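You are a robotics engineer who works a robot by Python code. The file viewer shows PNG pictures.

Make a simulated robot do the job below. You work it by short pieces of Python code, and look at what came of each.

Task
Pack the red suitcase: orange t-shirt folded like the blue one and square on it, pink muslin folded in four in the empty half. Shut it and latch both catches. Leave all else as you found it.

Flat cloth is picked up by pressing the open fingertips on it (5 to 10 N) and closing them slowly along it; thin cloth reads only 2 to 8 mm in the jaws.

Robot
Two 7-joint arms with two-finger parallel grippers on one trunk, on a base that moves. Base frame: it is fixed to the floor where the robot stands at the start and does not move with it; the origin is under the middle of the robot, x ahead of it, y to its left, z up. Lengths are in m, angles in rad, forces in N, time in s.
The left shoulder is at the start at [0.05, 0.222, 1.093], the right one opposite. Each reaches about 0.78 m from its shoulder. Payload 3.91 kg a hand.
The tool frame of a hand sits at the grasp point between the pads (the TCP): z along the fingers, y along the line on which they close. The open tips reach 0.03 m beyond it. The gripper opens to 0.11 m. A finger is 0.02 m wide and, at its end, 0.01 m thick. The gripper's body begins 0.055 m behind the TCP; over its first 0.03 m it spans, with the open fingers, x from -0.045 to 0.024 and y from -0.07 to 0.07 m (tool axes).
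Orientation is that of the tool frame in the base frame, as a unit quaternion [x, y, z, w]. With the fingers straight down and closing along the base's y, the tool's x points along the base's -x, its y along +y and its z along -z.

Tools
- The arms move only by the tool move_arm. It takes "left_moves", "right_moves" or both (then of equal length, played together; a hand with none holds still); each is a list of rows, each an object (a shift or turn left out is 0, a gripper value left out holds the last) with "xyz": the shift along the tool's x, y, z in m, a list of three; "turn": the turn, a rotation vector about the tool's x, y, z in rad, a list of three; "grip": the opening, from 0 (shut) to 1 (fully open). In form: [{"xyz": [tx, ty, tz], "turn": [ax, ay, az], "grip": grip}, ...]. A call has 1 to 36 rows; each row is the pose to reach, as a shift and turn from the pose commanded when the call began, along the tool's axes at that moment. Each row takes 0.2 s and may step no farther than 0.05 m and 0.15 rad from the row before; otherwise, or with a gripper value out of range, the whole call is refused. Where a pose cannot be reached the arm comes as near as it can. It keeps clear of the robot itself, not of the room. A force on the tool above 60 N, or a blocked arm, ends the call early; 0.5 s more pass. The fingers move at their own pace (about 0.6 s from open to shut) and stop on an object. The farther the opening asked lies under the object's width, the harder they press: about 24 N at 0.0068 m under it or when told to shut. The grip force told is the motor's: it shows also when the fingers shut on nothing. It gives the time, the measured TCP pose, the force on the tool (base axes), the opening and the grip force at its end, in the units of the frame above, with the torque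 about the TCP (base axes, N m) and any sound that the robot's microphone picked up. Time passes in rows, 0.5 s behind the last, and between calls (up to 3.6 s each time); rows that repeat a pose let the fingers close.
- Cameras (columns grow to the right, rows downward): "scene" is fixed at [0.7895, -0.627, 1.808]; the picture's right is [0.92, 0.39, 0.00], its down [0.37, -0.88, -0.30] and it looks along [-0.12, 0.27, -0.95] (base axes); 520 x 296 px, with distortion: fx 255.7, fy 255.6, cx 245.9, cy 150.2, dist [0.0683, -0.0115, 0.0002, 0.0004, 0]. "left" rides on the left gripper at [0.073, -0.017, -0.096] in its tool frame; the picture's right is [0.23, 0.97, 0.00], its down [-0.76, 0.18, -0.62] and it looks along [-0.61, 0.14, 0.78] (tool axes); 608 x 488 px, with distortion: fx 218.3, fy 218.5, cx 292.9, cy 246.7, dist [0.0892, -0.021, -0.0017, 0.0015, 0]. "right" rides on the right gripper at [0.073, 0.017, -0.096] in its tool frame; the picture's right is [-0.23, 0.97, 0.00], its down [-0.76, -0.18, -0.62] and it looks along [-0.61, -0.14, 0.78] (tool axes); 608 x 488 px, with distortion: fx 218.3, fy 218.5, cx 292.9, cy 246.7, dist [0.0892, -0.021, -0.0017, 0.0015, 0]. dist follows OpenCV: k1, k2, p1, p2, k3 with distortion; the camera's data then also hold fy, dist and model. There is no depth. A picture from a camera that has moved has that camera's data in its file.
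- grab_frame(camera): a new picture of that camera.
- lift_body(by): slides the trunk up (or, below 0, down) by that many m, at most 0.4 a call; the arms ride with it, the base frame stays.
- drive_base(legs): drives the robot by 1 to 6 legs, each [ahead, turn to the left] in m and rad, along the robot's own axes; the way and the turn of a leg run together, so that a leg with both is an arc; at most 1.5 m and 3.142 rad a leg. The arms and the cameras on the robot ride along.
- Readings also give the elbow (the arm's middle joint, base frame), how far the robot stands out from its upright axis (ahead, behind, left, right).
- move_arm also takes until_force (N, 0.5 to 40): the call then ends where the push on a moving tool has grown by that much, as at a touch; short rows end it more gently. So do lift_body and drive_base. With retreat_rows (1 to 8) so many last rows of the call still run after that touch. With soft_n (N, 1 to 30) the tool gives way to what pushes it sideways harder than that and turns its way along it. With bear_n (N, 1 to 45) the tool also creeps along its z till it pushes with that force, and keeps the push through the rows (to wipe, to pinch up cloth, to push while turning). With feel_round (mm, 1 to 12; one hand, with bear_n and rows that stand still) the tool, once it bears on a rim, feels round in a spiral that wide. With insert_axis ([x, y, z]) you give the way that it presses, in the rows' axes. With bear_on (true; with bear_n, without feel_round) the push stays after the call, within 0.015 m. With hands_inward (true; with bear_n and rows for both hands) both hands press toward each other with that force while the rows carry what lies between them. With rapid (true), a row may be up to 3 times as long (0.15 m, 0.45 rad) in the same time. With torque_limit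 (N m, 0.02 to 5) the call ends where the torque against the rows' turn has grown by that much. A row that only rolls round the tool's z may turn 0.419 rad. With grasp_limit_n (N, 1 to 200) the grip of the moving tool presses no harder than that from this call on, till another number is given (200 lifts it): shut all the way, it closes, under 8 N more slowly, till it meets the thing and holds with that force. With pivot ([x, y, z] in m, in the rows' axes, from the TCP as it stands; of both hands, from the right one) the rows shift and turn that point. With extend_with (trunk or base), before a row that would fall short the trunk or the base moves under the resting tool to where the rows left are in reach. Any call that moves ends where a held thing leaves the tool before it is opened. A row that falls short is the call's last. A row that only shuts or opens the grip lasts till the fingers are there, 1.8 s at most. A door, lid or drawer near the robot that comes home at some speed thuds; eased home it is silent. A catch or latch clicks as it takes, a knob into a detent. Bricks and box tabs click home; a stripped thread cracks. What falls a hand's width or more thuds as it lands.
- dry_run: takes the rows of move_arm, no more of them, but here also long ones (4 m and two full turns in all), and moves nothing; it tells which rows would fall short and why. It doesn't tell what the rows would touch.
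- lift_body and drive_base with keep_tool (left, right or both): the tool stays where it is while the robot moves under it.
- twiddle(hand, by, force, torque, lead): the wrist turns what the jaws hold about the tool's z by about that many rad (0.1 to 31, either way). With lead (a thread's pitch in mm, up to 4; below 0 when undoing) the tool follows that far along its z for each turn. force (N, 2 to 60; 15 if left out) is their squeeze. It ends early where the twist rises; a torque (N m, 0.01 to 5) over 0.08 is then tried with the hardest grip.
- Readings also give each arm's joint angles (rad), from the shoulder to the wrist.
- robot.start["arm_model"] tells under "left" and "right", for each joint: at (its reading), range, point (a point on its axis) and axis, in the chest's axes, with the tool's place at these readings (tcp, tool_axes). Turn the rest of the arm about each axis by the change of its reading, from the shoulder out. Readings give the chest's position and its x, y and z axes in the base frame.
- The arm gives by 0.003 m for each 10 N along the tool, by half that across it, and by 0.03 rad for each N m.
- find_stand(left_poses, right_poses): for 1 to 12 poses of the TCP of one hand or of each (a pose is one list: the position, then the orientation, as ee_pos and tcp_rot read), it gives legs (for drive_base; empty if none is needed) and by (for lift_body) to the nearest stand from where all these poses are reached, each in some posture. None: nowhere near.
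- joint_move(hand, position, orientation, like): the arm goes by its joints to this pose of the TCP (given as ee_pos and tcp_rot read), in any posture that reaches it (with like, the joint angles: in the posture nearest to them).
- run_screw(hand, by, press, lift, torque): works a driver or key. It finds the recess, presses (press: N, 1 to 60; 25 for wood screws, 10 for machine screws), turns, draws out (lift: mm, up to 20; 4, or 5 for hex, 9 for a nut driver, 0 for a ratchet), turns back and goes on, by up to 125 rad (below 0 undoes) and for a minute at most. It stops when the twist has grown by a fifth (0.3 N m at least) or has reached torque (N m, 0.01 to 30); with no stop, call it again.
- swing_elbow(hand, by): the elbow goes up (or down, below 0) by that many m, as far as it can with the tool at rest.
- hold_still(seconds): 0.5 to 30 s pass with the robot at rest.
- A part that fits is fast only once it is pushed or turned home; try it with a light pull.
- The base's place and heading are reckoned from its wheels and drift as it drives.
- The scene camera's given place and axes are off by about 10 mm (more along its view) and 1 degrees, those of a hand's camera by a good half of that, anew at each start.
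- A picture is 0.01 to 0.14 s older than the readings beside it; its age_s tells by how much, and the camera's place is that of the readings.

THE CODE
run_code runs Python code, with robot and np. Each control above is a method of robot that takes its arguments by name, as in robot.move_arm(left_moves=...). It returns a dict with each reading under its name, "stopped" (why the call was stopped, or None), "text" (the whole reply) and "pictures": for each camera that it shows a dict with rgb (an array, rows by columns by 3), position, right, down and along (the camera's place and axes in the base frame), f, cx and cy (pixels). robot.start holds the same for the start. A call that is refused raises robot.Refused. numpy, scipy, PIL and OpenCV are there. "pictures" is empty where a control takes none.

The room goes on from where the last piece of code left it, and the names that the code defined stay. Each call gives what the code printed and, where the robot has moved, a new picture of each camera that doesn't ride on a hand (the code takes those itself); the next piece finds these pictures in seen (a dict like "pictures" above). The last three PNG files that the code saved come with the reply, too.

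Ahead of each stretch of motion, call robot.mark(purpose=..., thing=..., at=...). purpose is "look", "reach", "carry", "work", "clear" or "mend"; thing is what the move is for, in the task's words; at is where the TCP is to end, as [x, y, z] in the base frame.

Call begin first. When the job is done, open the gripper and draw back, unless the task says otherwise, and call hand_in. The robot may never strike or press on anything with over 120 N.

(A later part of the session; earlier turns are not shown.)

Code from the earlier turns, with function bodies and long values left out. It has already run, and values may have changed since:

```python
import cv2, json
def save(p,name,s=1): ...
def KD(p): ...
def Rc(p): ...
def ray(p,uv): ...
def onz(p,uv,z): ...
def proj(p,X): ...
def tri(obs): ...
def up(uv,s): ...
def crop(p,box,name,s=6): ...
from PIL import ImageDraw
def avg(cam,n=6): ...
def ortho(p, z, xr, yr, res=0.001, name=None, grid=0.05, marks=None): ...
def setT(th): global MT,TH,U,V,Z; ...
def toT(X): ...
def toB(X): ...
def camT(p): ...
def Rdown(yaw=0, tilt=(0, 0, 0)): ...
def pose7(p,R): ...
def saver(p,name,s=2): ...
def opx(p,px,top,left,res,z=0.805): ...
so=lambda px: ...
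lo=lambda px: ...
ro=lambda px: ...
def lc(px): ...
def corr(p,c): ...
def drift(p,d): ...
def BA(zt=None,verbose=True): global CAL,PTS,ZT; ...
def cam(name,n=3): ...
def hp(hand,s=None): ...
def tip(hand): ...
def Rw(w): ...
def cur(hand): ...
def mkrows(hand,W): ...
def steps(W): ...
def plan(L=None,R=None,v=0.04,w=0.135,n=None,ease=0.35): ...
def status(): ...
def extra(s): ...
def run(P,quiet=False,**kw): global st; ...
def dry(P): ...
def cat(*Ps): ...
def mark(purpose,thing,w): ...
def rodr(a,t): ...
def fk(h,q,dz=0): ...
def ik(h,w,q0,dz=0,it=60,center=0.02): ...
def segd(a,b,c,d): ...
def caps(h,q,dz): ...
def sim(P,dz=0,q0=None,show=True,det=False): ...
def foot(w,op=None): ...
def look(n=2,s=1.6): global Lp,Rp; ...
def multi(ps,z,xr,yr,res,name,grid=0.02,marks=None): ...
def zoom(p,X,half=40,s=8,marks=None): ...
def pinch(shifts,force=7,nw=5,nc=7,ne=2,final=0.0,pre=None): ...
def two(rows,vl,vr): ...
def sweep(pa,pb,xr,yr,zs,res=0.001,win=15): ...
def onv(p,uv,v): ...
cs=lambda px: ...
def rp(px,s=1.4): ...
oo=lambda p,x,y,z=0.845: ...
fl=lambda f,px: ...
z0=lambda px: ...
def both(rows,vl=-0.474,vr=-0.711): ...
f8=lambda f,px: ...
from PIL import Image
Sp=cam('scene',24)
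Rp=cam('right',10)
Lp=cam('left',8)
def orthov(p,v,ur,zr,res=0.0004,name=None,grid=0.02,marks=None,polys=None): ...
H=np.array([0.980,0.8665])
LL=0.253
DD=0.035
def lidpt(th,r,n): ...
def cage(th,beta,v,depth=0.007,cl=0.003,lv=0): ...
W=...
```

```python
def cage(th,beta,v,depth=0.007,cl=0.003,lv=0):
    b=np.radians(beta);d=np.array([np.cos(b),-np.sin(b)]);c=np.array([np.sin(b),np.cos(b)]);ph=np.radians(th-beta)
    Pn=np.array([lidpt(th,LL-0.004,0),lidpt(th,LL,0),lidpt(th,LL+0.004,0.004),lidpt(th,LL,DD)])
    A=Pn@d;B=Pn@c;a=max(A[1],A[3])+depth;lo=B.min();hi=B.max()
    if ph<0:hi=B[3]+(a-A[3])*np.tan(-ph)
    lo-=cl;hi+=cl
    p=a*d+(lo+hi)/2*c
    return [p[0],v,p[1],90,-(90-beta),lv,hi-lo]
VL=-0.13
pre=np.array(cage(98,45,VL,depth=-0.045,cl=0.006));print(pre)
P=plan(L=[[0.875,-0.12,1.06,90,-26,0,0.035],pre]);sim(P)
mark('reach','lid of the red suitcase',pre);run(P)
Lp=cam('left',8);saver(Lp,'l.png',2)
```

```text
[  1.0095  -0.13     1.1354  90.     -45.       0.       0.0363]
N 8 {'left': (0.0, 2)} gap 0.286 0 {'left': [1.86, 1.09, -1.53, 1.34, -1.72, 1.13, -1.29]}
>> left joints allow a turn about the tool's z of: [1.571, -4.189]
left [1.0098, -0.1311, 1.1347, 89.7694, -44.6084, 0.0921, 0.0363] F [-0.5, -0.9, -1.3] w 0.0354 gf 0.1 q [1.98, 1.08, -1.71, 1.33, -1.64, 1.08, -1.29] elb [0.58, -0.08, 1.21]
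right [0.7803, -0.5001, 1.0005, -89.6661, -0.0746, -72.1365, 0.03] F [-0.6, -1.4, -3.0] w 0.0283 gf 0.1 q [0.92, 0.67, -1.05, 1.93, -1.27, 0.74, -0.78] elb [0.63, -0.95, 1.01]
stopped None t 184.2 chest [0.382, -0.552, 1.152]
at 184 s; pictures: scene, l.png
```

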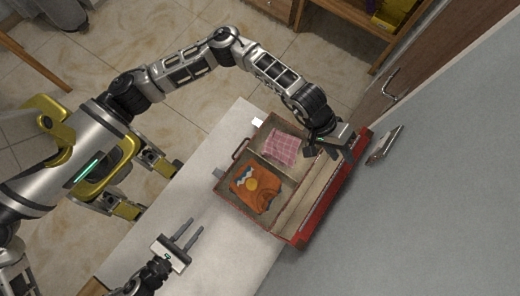

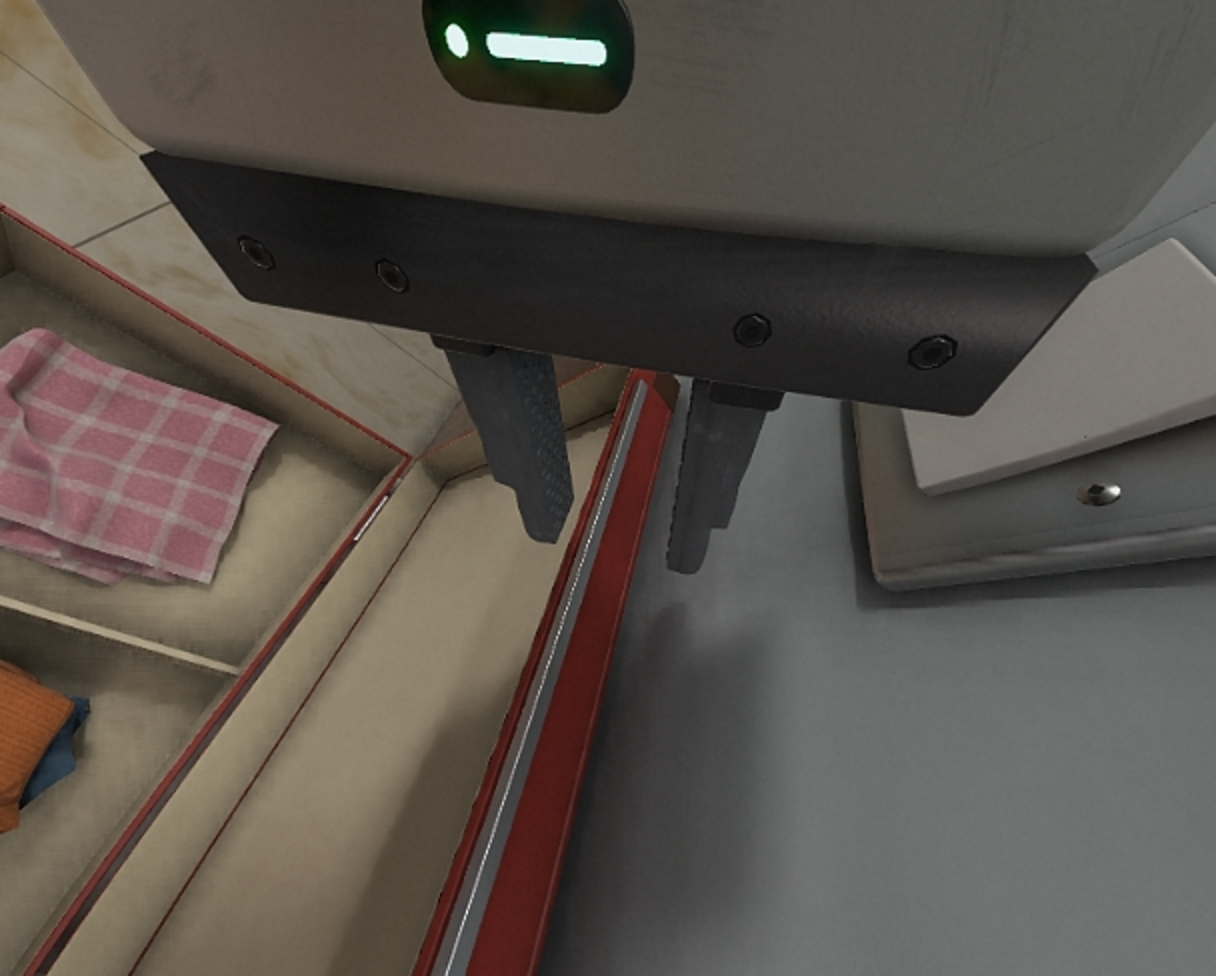

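```python
Sp2=cam('scene',24);Lp=cam('left',12)
def pxL(x,y,s=2):return np.array([607-((x+.5)/s-.5),487-((y+.5)/s-.5)])
im=Image.fromarray(Sp2['rgb']).crop((345,110,415,180)).resize((980,980),Image.BICUBIC);im.save('a.png')
a=np.array(Image.fromarray(Lp['rgb'][::-1,::-1]).crop((250,170,370,300)).resize((960,1040),Image.BICUBIC));Image.fromarray(np.clip(a*1.6,0,255).astype(np.uint8)).save('b.png')
print(Lp['position'])
orthov(Lp,-0.002,(0.96,1.09),(0.84,1.14),0.0003,'c.png',0.01)
```

```text
[ 0.9332 -0.2065  1.2415]
at 184 s; pictures: a.png, b.png, c.png
```

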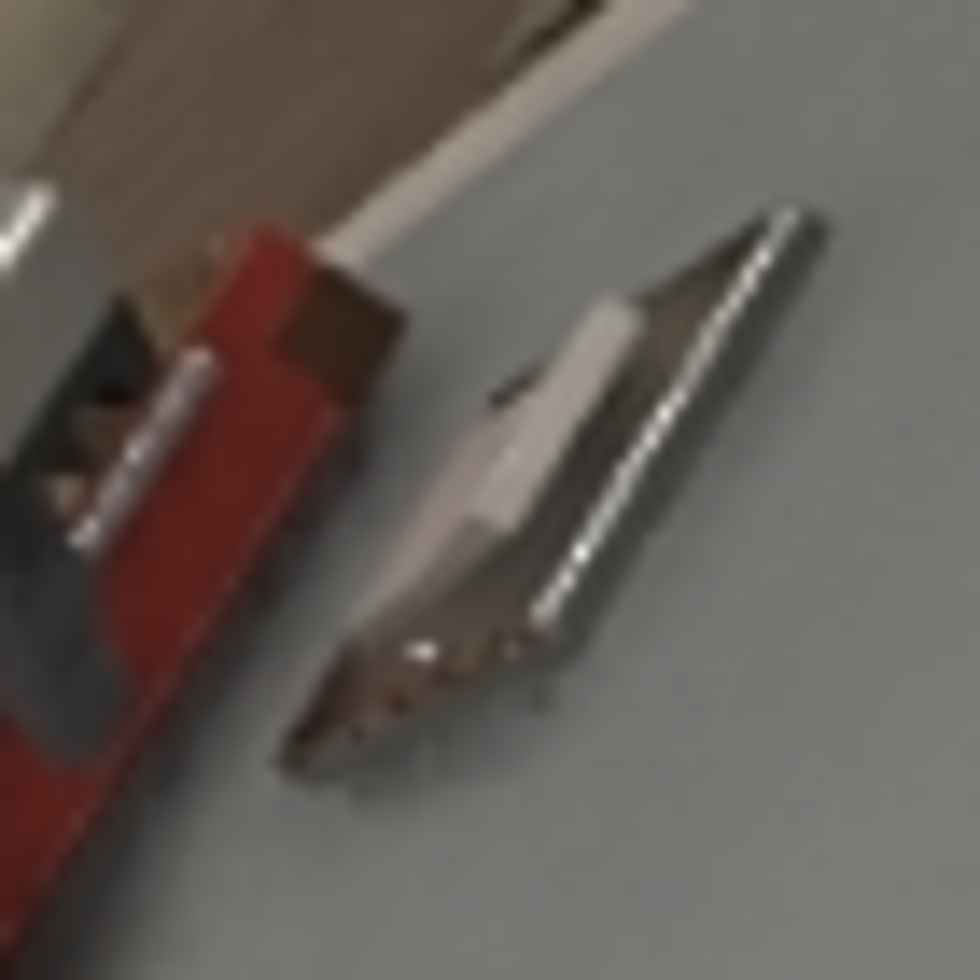

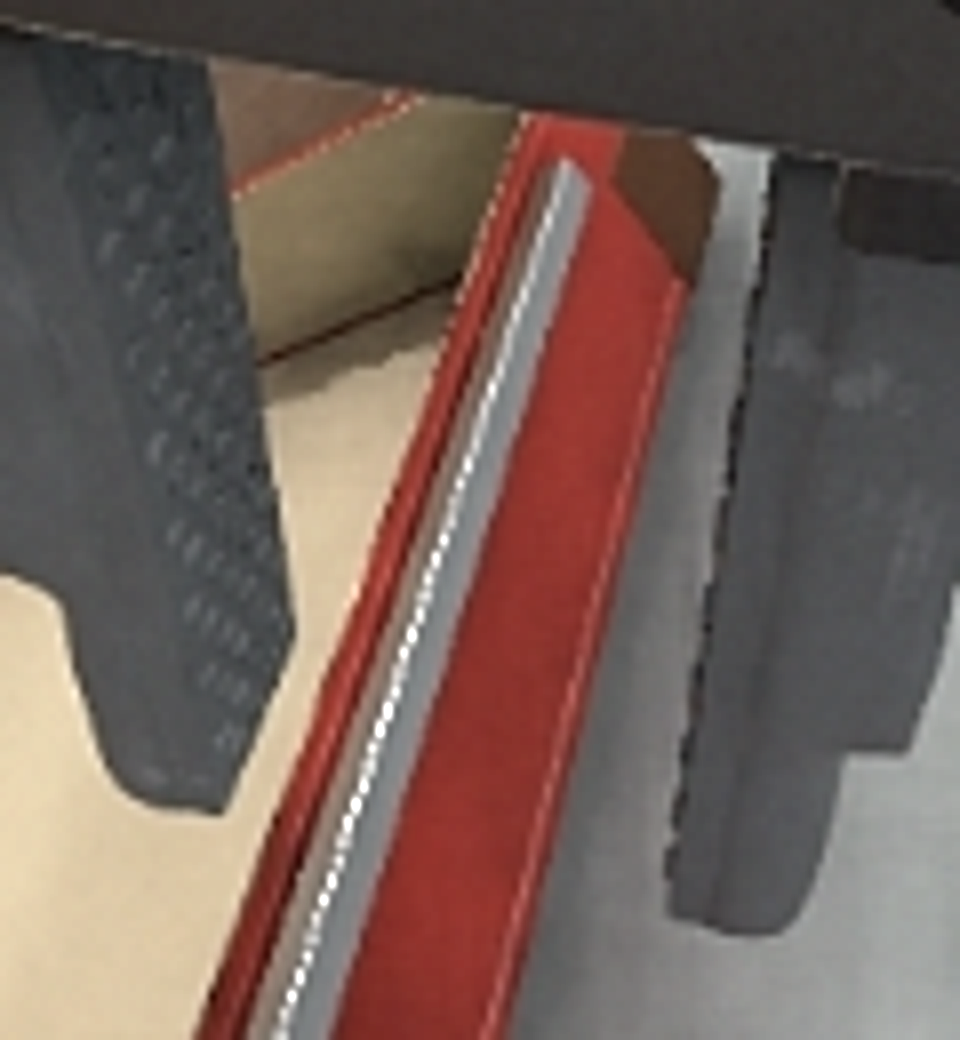

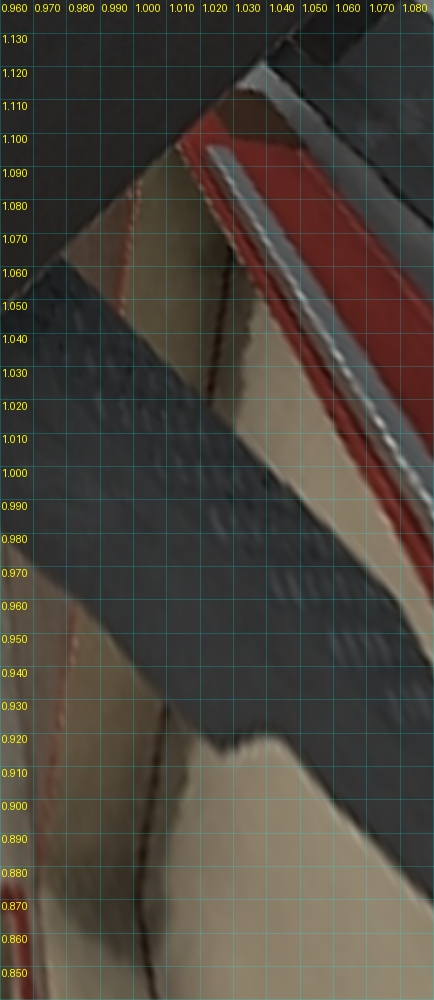

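```python
fS=lambda x,y:np.array([345+(x+.5)/14-.5,110+(y+.5)/14-.5])
fB=lambda x,y:np.array([607-(250+(x+.5)/8-.5),487-(170+(y+.5)/8-.5)])
for nm,s_,l_ in[('plate low',fS(280,765),pxL(876,572)),('rocker top+v',fS(610,295),pxL(1172,240)),('prot inner',fS(272,345),fB(610,178)),('prot top',fS(350,400),fB(690,285)),('bead end',fS(205,352),fB(567,160))]:
    X,e=tri([(Sp2,s_),(Lp,l_)]);print(nm,np.round(X,4),e)
# lines of the front wall seen by the left camera, intersected with its plane
def online(uv,th=98,r=LL):
    d=ray(Lp,uv);o=Lp['position'];t=np.radians(th);er=np.array([-np.cos(t),0,np.sin(t)]);H3=np.array([H[0],0,H[1]])
    X=o+d*((r-(o-H3)@er)/(d@er));return np.round(X,4),round(float((X-H3)@np.array([np.sin(t),0,np.cos(t)])),4)
for nm,pts in[('rim',[fB(527,120),fB(197,1035),pxL(412,974)]),('top',[fB(688,285),fB(503,1035),pxL(540,974)]),('bead',[fB(563,165),fB(280,1035),pxL(448,974)]),('beadback',[fB(590,180),fB(330,1035),pxL(466,974)])]:
    print(nm,[online(p) for p in pts])
for nm,p in[('hinge base corner',pxL(412,457)),('front-left base',pxL(2,206))]:print(nm,onz(Lp,p,0.866))
p,R=hp('left')
for s in(-1,1):
    for x in(-0.01,0.01):
        X=p+0.03*R[:,2]+s*0.0177*R[:,1]+x*R[:,0];uv=proj(Lp,X);print(np.round(X,4),np.round((np.array([607,487])-uv-[250,170]+.5)*8-.5))
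```

```text
plate low [ 1.0557 -0.1306  1.1982] [array([-0.1,  0.6]), array([-0.1,  2.6])]
rocker top+v [ 1.0403 -0.0684  1.2745] [array([-0.2, -0.5]), array([-0.3, -2.3])]
prot inner [ 1.0312 -0.0035  1.0989] [array([-0.5, -0.9]), array([-0.9, -2.4])]
prot top [ 1.0515 -0.0044  1.0966] [array([-0.2, -0.5]), array([-0.3, -1.1])]
bead end [ 1.0199 -0.0158  1.1045] [array([-0.5, -1. ]), array([-1.1, -2.7])]
rim [(array([ 1.0012, -0.0341,  1.119 ]), -0.0141), (array([ 1.0014, -0.155 ,  1.119 ]), -0.014), (array([ 1.0018, -0.2339,  1.1189]), -0.0135)]
top [(array([ 1.0361, -0.028 ,  1.1141]), 0.0211), (array([ 1.0361, -0.1378,  1.1141]), 0.0211), (array([ 1.0382, -0.2334,  1.1138]), 0.0232)]
bead [(array([ 1.0088, -0.0339,  1.1179]), -0.0064), (array([ 1.0095, -0.151 ,  1.1178]), -0.0057), (array([ 1.0106, -0.2338,  1.1177]), -0.0046)]
beadback [(array([ 1.0138, -0.0312,  1.1172]), -0.0014), (array([ 1.0149, -0.1484,  1.1171]), -0.0004), (array([ 1.0154, -0.2337,  1.117 ]), 0.0002)]
hinge base corner [0.9676 0.0017 0.866 ]
front-left base [ 0.7216 -0.      0.866 ]
[ 1.0224 -0.1211  1.1472] [696. 735.]
[ 1.0224 -0.1411  1.1472] [656. 939.]
[ 0.9972 -0.121   1.1223] [311. 659.]
[ 0.9972 -0.141   1.1223] [238. 849.]
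at 184 s; pictures: none, as the robot has not moved
```

```python
H=np.array([0.9725,0.8665]);LL=0.249
def cage2(th,depth,cll,clu,beta=45,v=VL):
    b=np.radians(beta);d=np.array([np.cos(b),-np.sin(b)]);c=np.array([np.sin(b),np.cos(b)]);ph=np.radians(th-beta)
    Pn=np.array([lidpt(th,LL-0.004,0),lidpt(th,LL,0),lidpt(th,LL+0.004,0.004),lidpt(th,LL,DD)])
    A=Pn@d;B=Pn@c;a=max(A[1],A[3])+depth;lo=B.min();hi=B.max()
    if ph<0:hi=B[3]+(a-A[3])*np.tan(-ph)
    lo-=cll;hi+=clu;p=a*d+(lo+hi)/2*c
    return np.array([p[0],v,p[1],90,-(90-beta),0,hi-lo])
g=cage2(97.8,0.008,0.009,0.003);print(g)
d45=np.array([.7071,0,-.7071,0,0,0,0])
P=plan(L=[g-0.03*d45,g],v=0.012);print(np.round(P['left'],4))
mark('reach','lid of the red suitcase',g);run(P,until_force=7)
Lp=cam('left',8);saver(Lp,'l.png',2)
```

```text
[  1.0359  -0.13     1.0921  90.     -45.       0.       0.0363]
[[  1.0102  -0.1307   1.1295  89.8425 -44.7326   0.0629   0.0363]
 [  1.0125  -0.1301   1.1193  89.9688 -44.9471   0.0124   0.0363]
 [  1.0165  -0.13     1.1096  90.     -45.       0.       0.0363]
 [  1.0231  -0.13     1.1014  90.     -45.       0.       0.0363]
 [  1.0314  -0.13     1.0948  90.     -45.       0.       0.0363]
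 [  1.0359  -0.13     1.0921  90.     -45.       0.       0.0363]]
>> left joints allow a turn about the tool's z of: [1.571, -4.189]
>> stopped in row 6 (left hand): the force on the tool changed by as much as was asked; the commanded pose now lies on the row's line, as far along as the tool got
left [1.0322, -0.1297, 1.0949, 90.2493, -45.4967, -0.1974, 0.0363] F [-3.7, -1.0, 0.6] w 0.0352 gf 0.1 q [1.88, 1.05, -1.72, 1.28, -1.66, 0.96, -1.28] elb [0.6, -0.08, 1.2]
right [0.7798, -0.5002, 1.0007, -89.6661, 0.0006, -72.0634, 0.03] F [-0.1, -1.1, -2.4] w 0.0283 gf 0.1 q [0.92, 0.67, -1.05, 1.93, -1.27, 0.74, -0.78] elb [0.63, -0.95, 1.01]
stopped stopped in row 6 (left hand): the force on the tool changed by as much as was asked; the commanded pose now lies on the row's line, as far along as the tool got t 187.1 chest [0.382, -0.552, 1.152]
at 187 s; pictures: scene, l.png
```

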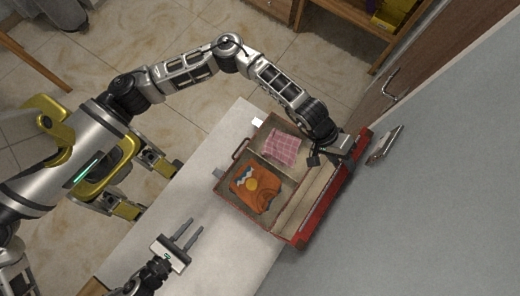

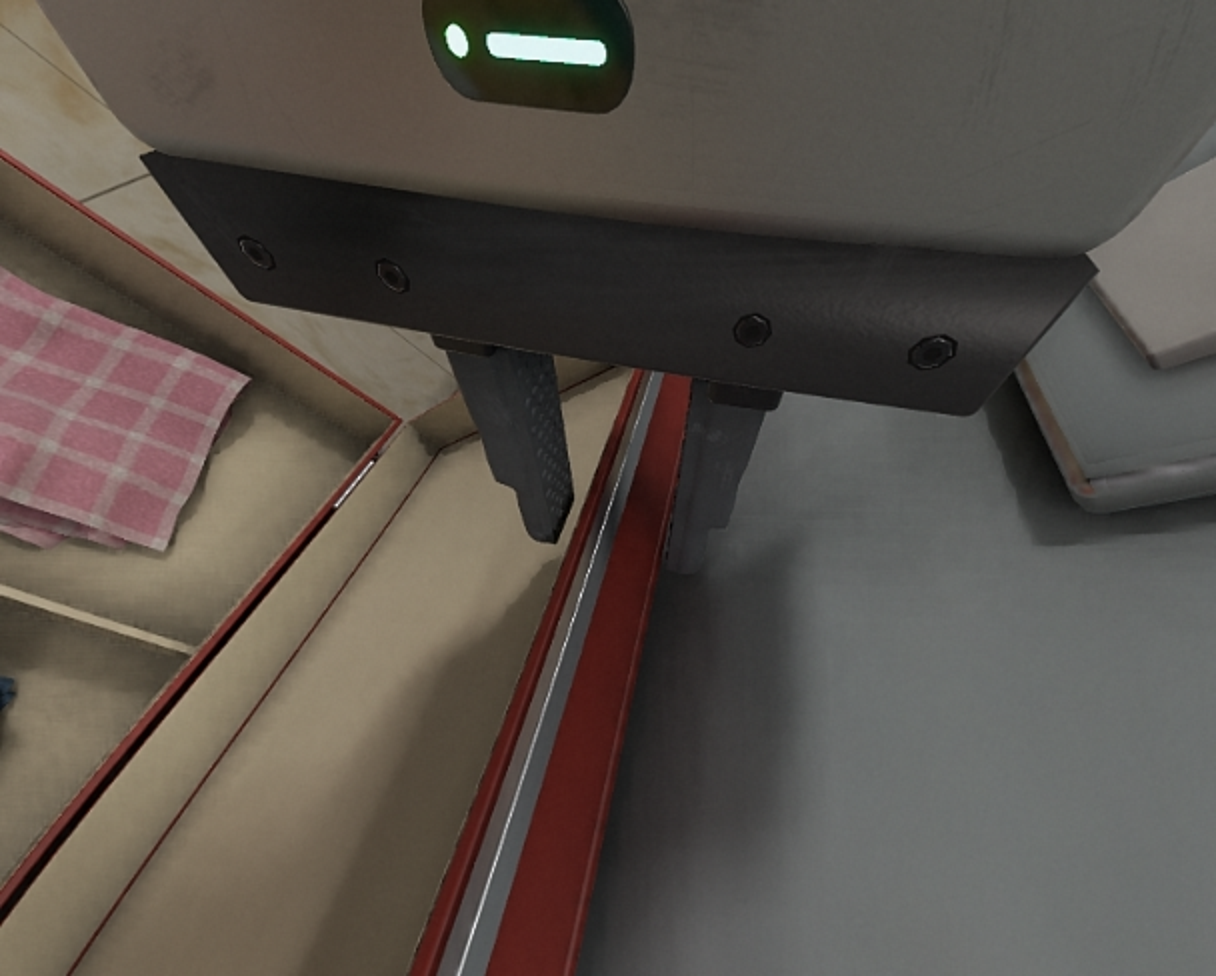

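```python
Lp1=cam('left',16)
a=np.array(Image.fromarray(Lp1['rgb'][::-1,::-1]).crop((250,200,390,330)).resize((1120,1040),Image.BICUBIC));Image.fromarray(np.clip(a*2.0,0,255).astype(np.uint8)).save('b.png')
Sp3=cam('scene',24)
im=Image.fromarray(Sp3['rgb']).crop((315,120,385,190)).resize((980,980),Image.BICUBIC);im.save('a.png')
X,e=tri([(Lp,pxL(876,572)),(Lp1,pxL(1085,495))]);print('plate front corner',X,e)
X,e=tri([(Lp,pxL(885,590)),(Lp1,pxL(1097,512))]);print('plate back corner',X,e)
X,e=tri([(Lp,pxL(918,485)),(Lp1,pxL(1150,355))]);print('rocker corner',X,e)
def line2(pa,ua,pb,ub):
    # lines along v seen from two places: intersect in the u-z plane
    da=ray(pa,ua)[[0,2]];db=ray(pb,ub)[[0,2]];oa=pa['position'][[0,2]];ob=pb['position'][[0,2]]
    t=np.linalg.solve(np.c_[da,-db],ob-oa);return oa+t[0]*da
print('rim',line2(Lp,pxL(412,974),Lp1,pxL(412,974)),'top',line2(Lp,pxL(540,974),Lp1,pxL(577,974)))
print(Lp['position'],Lp1['position'])
```

```text
plate front corner [ 0.9548 -0.2055  1.2004] [array([-93.9,  37.5]), array([10.6, -1. ])]
plate back corner [ 0.9548 -0.2055  1.2004] [array([-108.1,    7.7]), array([ -2.1, -31.3])]
rocker corner [ 0.9548 -0.2055  1.2004] [array([-54.9,  32.2]), array([ 61.1, -32.8])]
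rim [0.9548 1.2004] top [0.9548 1.2004]
[ 0.9548 -0.2055  1.2004] [ 0.9548 -0.2055  1.2004]
at 187 s; pictures: b.png, a.png
```

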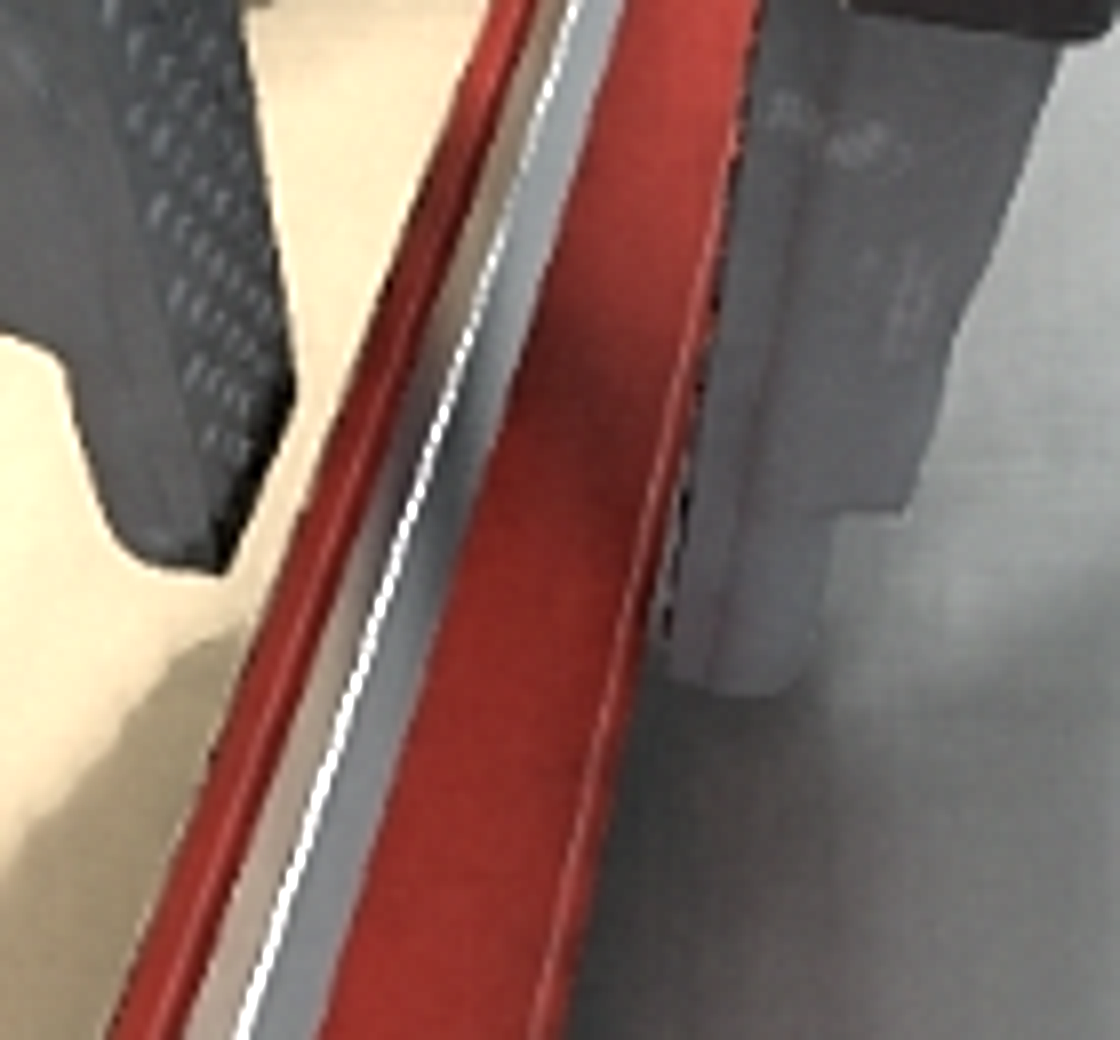

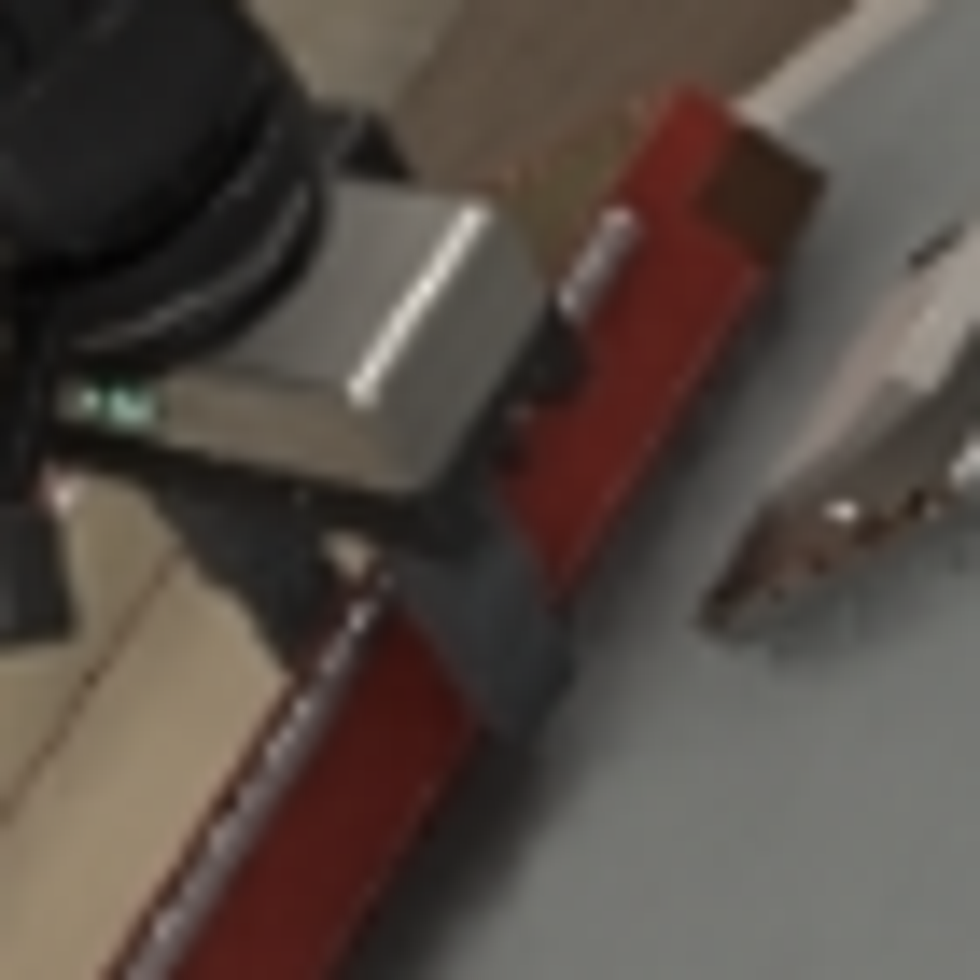

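```python
o0=np.array([0.9332,1.2415]);fB2=lambda x,y:np.array([607-(250+(x+.5)/8-.5),487-(200+(y+.5)/8-.5)])
def l2(X0,uv):
    da=np.array(X0)-o0;db=ray(Lp1,uv)[[0,2]];ob=Lp1['position'][[0,2]]
    t=np.linalg.solve(np.c_[da,-db],ob-o0);return np.round(o0+t[0]*da,4)
print('rim',l2((1.0014,1.119),fB2(107,1035)),l2((1.0014,1.119),fB2(487,3)))
print('top',l2((1.0361,1.1141),fB2(565,1035)),l2((1.0361,1.1141),fB2(655,560)))
print('bead',l2((1.0095,1.1178),fB2(243,1035)),l2((1.0095,1.1178),fB2(575,3)))
print('beadback',l2((1.0149,1.1171),fB2(318,1035)),l2((1.0149,1.1171),fB2(625,3)))
p,R=hp('left')
for s in(-1,1):print(np.round(p+0.03*R[:,2]+s*0.0177*R[:,1],4))
for nm,p in[('hinge base corner',pxL(402,421))]:print(nm,onz(Lp1,p,0.866))
```

```text
rim [1.0012 1.1193] [1.0248 1.0769]
top [1.0356 1.1147] [1.042  1.1068]
bead [1.0052 1.1247] [1.0095 1.1178]
beadback [1.0134 1.1194] [1.0147 1.1174]
[ 1.0446 -0.1296  1.1075]
[ 1.0198 -0.1297  1.0822]
hinge base corner [0.9681 0.0013 0.866 ]
at 187 s; pictures: none, as the robot has not moved
```

```python
ths=[95,90,82,74,66,58,50,42,34,26,19,12,6.5]
W=[]
for t in ths:
    dep=np.interp(t,[6,30,60,80,90,95],[0.016,0.018,0.018,0.015,0.012,0.010])
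    cll=np.interp(t,[6,70,82,95],[0.0,0.002,0.004,0.010]);clu=np.interp(t,[6,40,70,82,95],[0.006,0.008,0.006,0.004,0.001])
    W.append(cage2(t,dep,cll,clu))
W=np.array(W);W[:,6]=np.maximum.accumulate(np.maximum(W[:,6],0.0363));print(np.round(W,4))
P=plan(L=list(W),v=0.024);print(len(P['left']));print(np.round(P['left'][:4],4));sim(P)
mark('work','lid of the red suitcase',W[-1]);run(P)
look(8,2)
```

```text
[[  1.0239  -0.13     1.0922  90.     -45.       0.       0.0366]
 [  1.0043  -0.13     1.0953  90.     -45.       0.       0.0374]
 [  0.972   -0.13     1.097   90.     -45.       0.       0.0384]
 [  0.9382  -0.13     1.0937  90.     -45.       0.       0.0406]
 [  0.9048  -0.13     1.0856  90.     -45.       0.       0.0423]
 [  0.8724  -0.13     1.0729  90.     -45.       0.       0.0434]
 [  0.8416  -0.13     1.0567  90.     -45.       0.       0.0439]
 [  0.8153  -0.13     1.0355  90.     -45.       0.       0.045 ]
 [  0.795   -0.13     1.0092  90.     -45.       0.       0.0477]
 [  0.7787  -0.13     0.9807  90.     -45.       0.       0.0509]
 [  0.7681  -0.13     0.9544  90.     -45.       0.       0.0544]
 [  0.7613  -0.13     0.9273  90.     -45.       0.       0.059 ]
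 [  0.7589  -0.13     0.9058  90.     -45.       0.       0.0635]]
17
[[  1.0207  -0.13     1.0924  90.     -45.       0.       0.0367]
 [  0.9974  -0.13     1.0959  90.     -45.       0.       0.0376]
 [  0.9739  -0.13     1.097   90.     -45.       0.       0.0383]
 [  0.9504  -0.13     1.0954  90.     -45.       0.       0.0397]]
N 17 {'left': (0.0001, 16)} gap 0.279 15 {'left': [1.47, 1.95, -1.87, 2.29, -2.32, 0.57, -0.85]}
>> left joints allow a turn about the tool's z of: [2.793, -4.538]
left [0.7581, -0.1284, 0.9057, 89.9219, -45.076, 0.2303, 0.0635] F [-5.9, 1.3, 0.9] w 0.0628 gf 0.1 q [1.83, 2.03, -2.13, 2.29, -2.24, 0.69, -1.04] elb [0.33, -0.05, 1.11]
right [0.7798, -0.4998, 1.0013, -89.5548, -0.0046, -72.0948, 0.03] F [-0.1, -3.3, -2.9] w 0.0283 gf 0.1 q [0.92, 0.67, -1.05, 1.93, -1.27, 0.74, -0.78] elb [0.63, -0.95, 1.01]
stopped None t 191.0 chest [0.382, -0.552, 1.153]
at 191 s; pictures: scene, l.png, r.png
```

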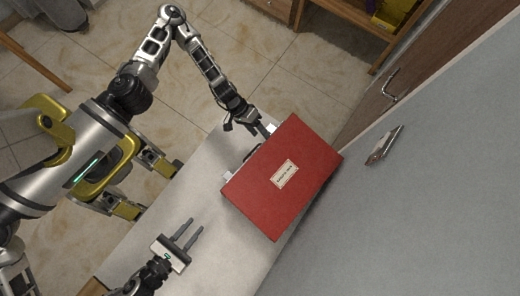

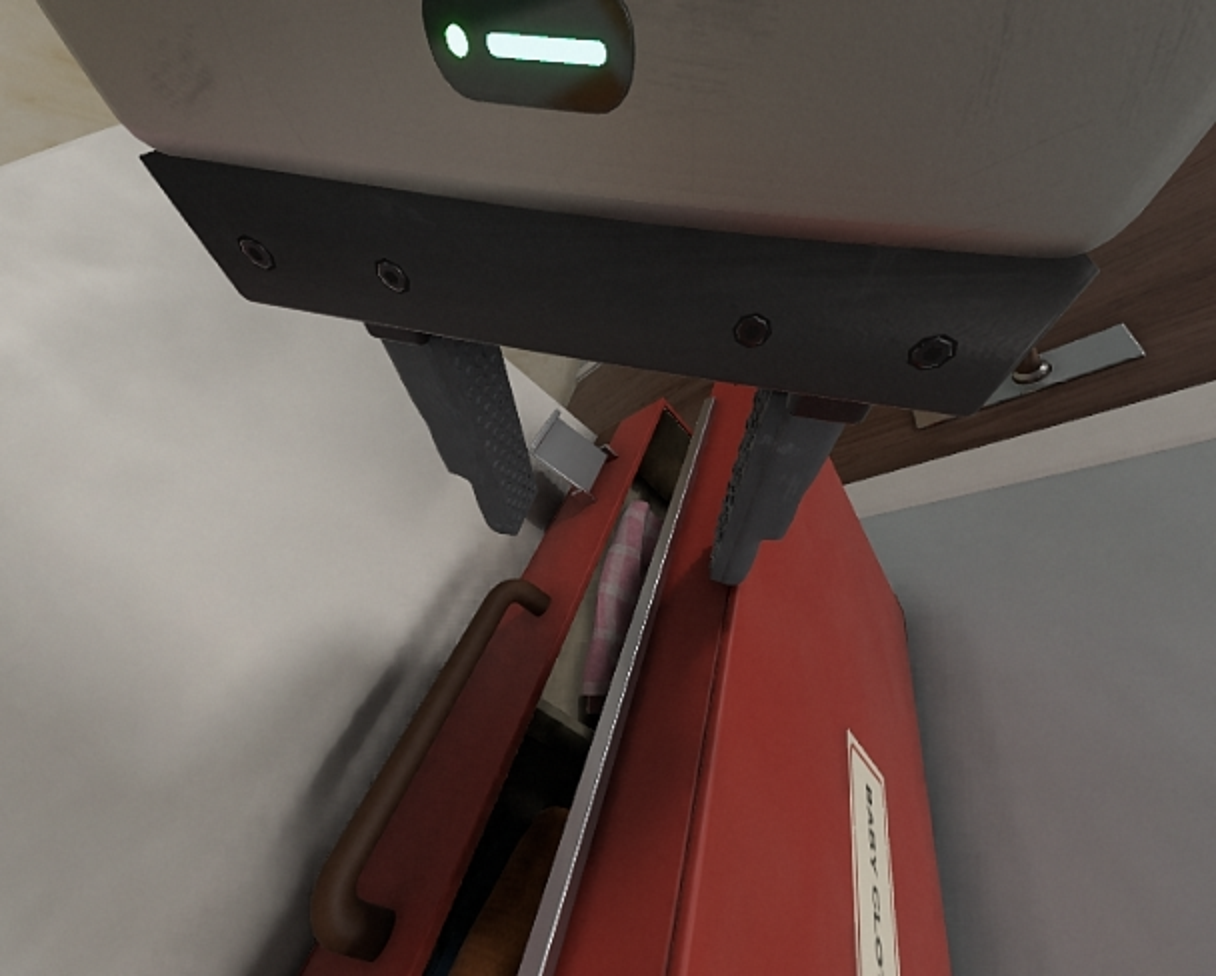

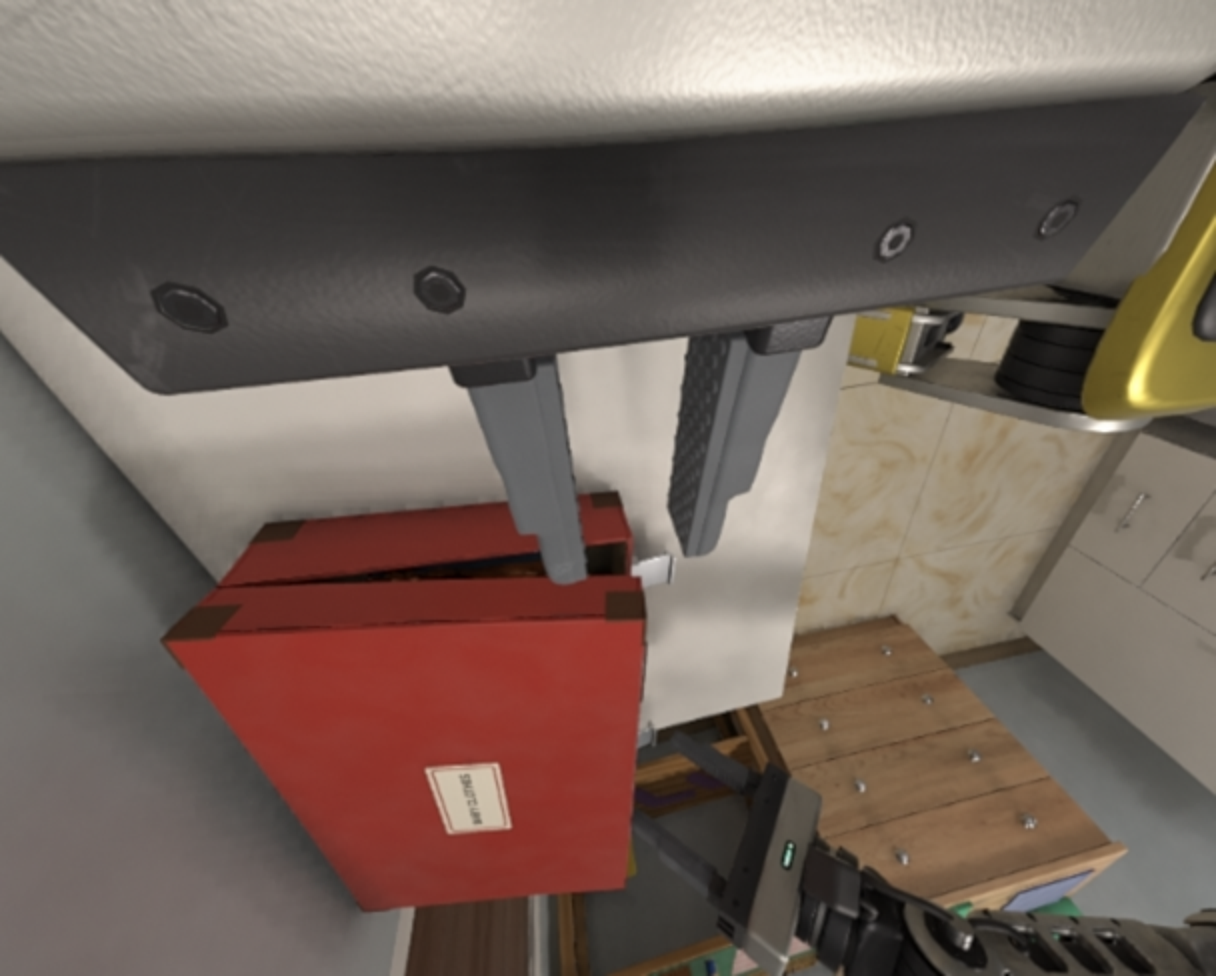

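```python
Sp4=cam('scene',16);Lp2=Lp;Rp2=Rp
a=ortho(Sp,0.866,(0.62,1.10),(-0.46,0.08),0.0007,'a.png',0.05)
b=ortho(Sp4,0.866,(0.62,1.10),(-0.46,0.08),0.0007,'b.png',0.05)
Image.fromarray(np.hstack([np.array(Image.open('a.png')),np.array(Image.open('b.png'))])).save('a.png')
pxR=pxL
for nm,p,z in[('R front bottom',pxR(618,492),0.802),('R back bottom',pxR(265,522),0.802),('R front rim',pxR(631,541),0.866),('R back rim',pxR(220,585),0.866)]:print(nm,np.round(onz(Rp2,p,z),4))
for nm,p,z in[('L front rim corner',pxL(665,400),0.866),('front rim',pxL(425,972),0.866),('front rim',pxL(560,660),0.866),('front bottom',pxL(302,972),0.802),('front bottom',pxL(540,542),0.802),('table left edge',pxL(510,358),0.802),('table left edge',pxL(596,437),0.802)]:print(nm,np.round(onz(Lp2,p,z),4))
orthov(Rp2,-0.38,(0.68,1.10),(0.78,0.98),0.0004,'c.png')
a=np.array(Image.fromarray(Lp2['rgb'][::-1,::-1]).crop((230,185,400,325)).resize((1190,980),Image.BICUBIC));Image.fromarray(np.clip(a*1.5,0,255).astype(np.uint8)).save('b.png')
p,R=hp('left')
for s in(-1,1):print(np.round(p+0.03*R[:,2]+s*0.0315*R[:,1],4))
```

```text
R front bottom [ 0.7545 -0.3782  0.802 ]
R back bottom [ 1.0067 -0.4067  0.802 ]
R front rim [ 0.7572 -0.378   0.866 ]
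R back rim [ 1.0022 -0.4087  0.866 ]
L front rim corner [0.7924 0.0041 0.866 ]
front rim [ 0.7674 -0.2364  0.866 ]
front rim [ 0.7769 -0.1604  0.866 ]
front bottom [ 0.7643 -0.2525  0.802 ]
front bottom [ 0.7812 -0.0898  0.802 ]
table left edge [0.7135 0.0075 0.802 ]
table left edge [0.7901 0.0037 0.802 ]
[ 0.7804 -0.1284  0.928 ]
[ 0.7359 -0.1284  0.8834]
at 191 s; pictures: a.png, c.png, b.png
```

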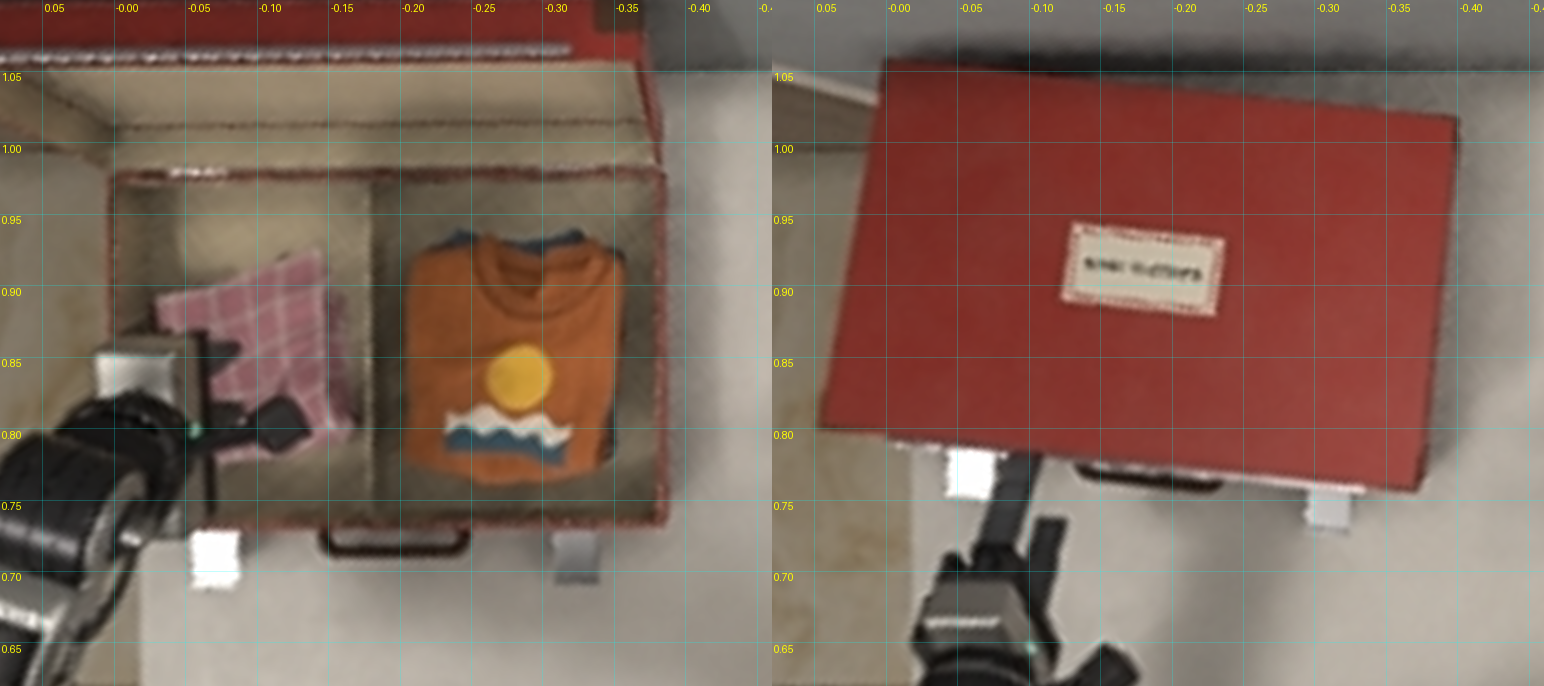

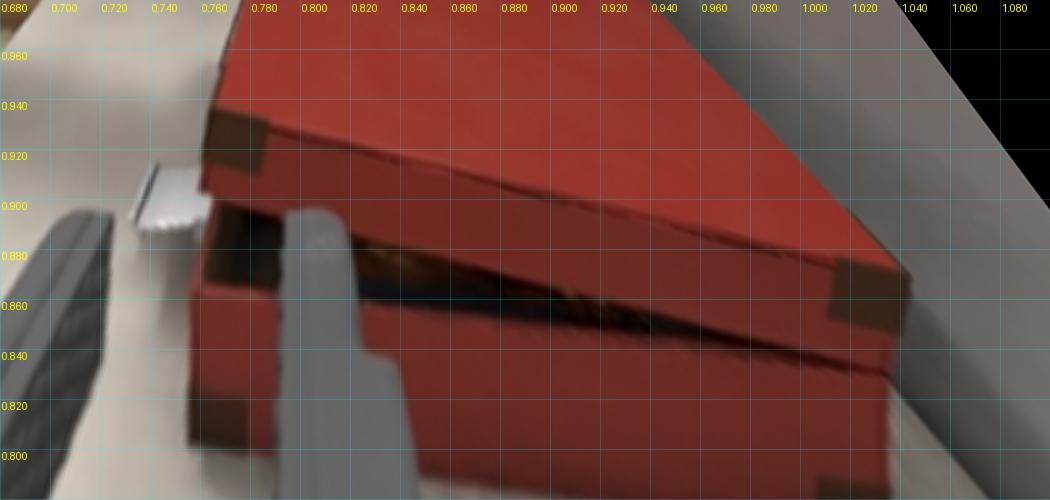

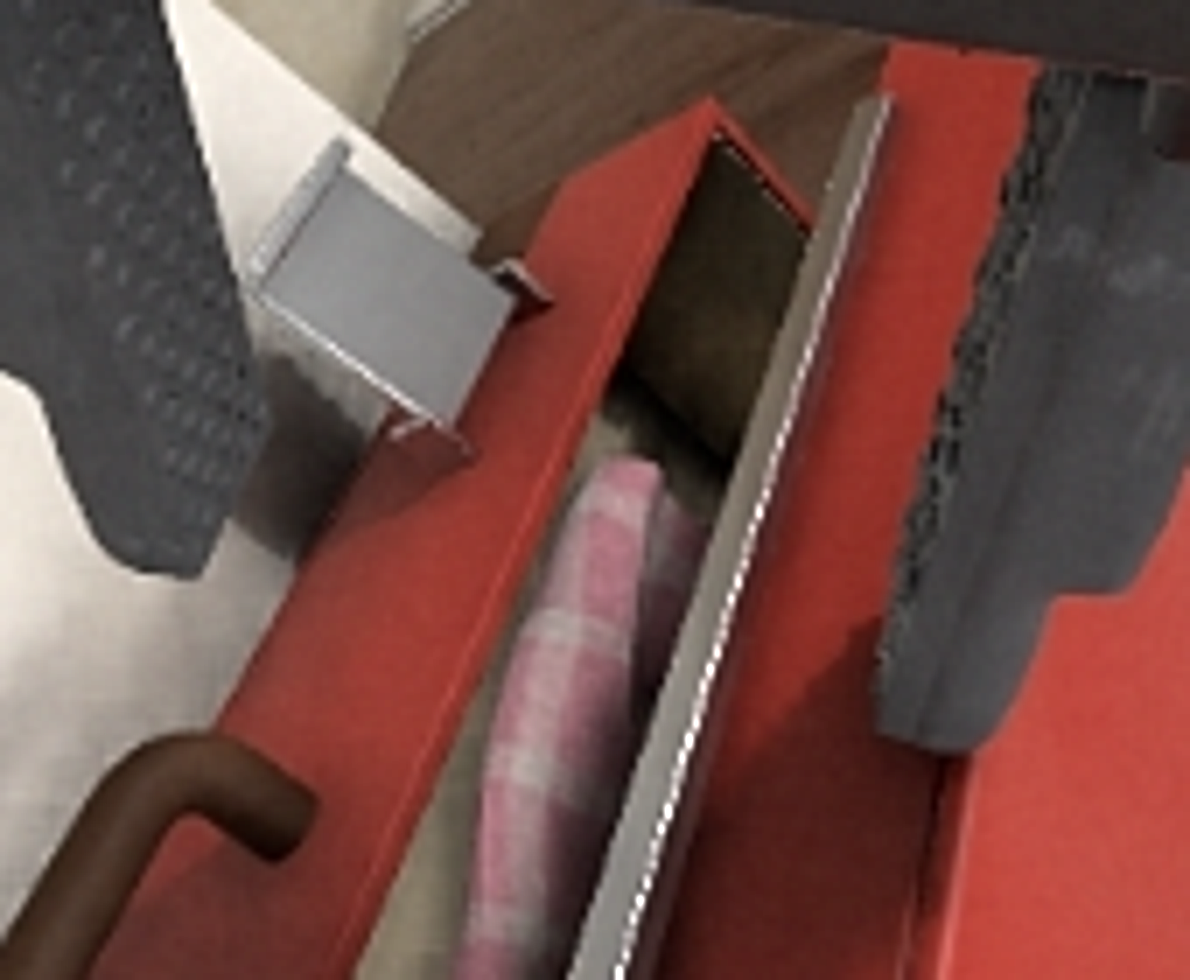

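```python
c0=cur('left');f=lambda t:np.array([-0.25*np.cos(t)+0.026*np.sin(t),0.25*np.sin(t)+0.026*np.cos(t)])
th=np.radians([8.3,7.2,5.8,4.4,3.1,2.0,1.2,0.6,0.1,-0.3]);W=[]
for i,t in enumerate(th):
    d=f(t)-f(np.radians(8.8));w=c0.copy();w[0]+=d[0]+0.0006+0.0018*(i+1)/len(th);w[2]+=d[1];W.append(w)
W=np.array(W);print(np.round(W[:,:3],4))
mark('work','lid of the red suitcase',W[-1]);run({'left':W})
look(8,2)
```

```text
[[ 0.7584 -0.1284  0.9036]
 [ 0.7574 -0.1284  0.8989]
 [ 0.7563 -0.1284  0.8929]
 [ 0.7553 -0.1284  0.8869]
 [ 0.7545 -0.1284  0.8813]
 [ 0.754  -0.1284  0.8765]
 [ 0.7537 -0.1284  0.873 ]
 [ 0.7536 -0.1284  0.8704]
 [ 0.7535 -0.1284  0.8682]
 [ 0.7535 -0.1284  0.8665]]
>> left joints allow a turn about the tool's z of: [2.618, -4.538]
left [0.7528, -0.1277, 0.8674, 89.9983, -45.176, 0.1077, 0.0635] F [-4.5, 2.4, 3.0] w 0.0633 gf 0.1 q [1.85, 2.01, -2.29, 2.24, -2.4, 0.57, -0.95] elb [0.33, -0.05, 1.11]
right [0.7797, -0.5, 1.0008, -89.6661, -0.0746, -72.1365, 0.03] F [-0.0, -3.2, -3.0] w 0.0283 gf 0.1 q [0.91, 0.67, -1.05, 1.93, -1.27, 0.74, -0.78] elb [0.63, -0.95, 1.01]
stopped None t 193.6 chest [0.382, -0.552, 1.153]
at 194 s; pictures: scene, l.png, r.png
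```

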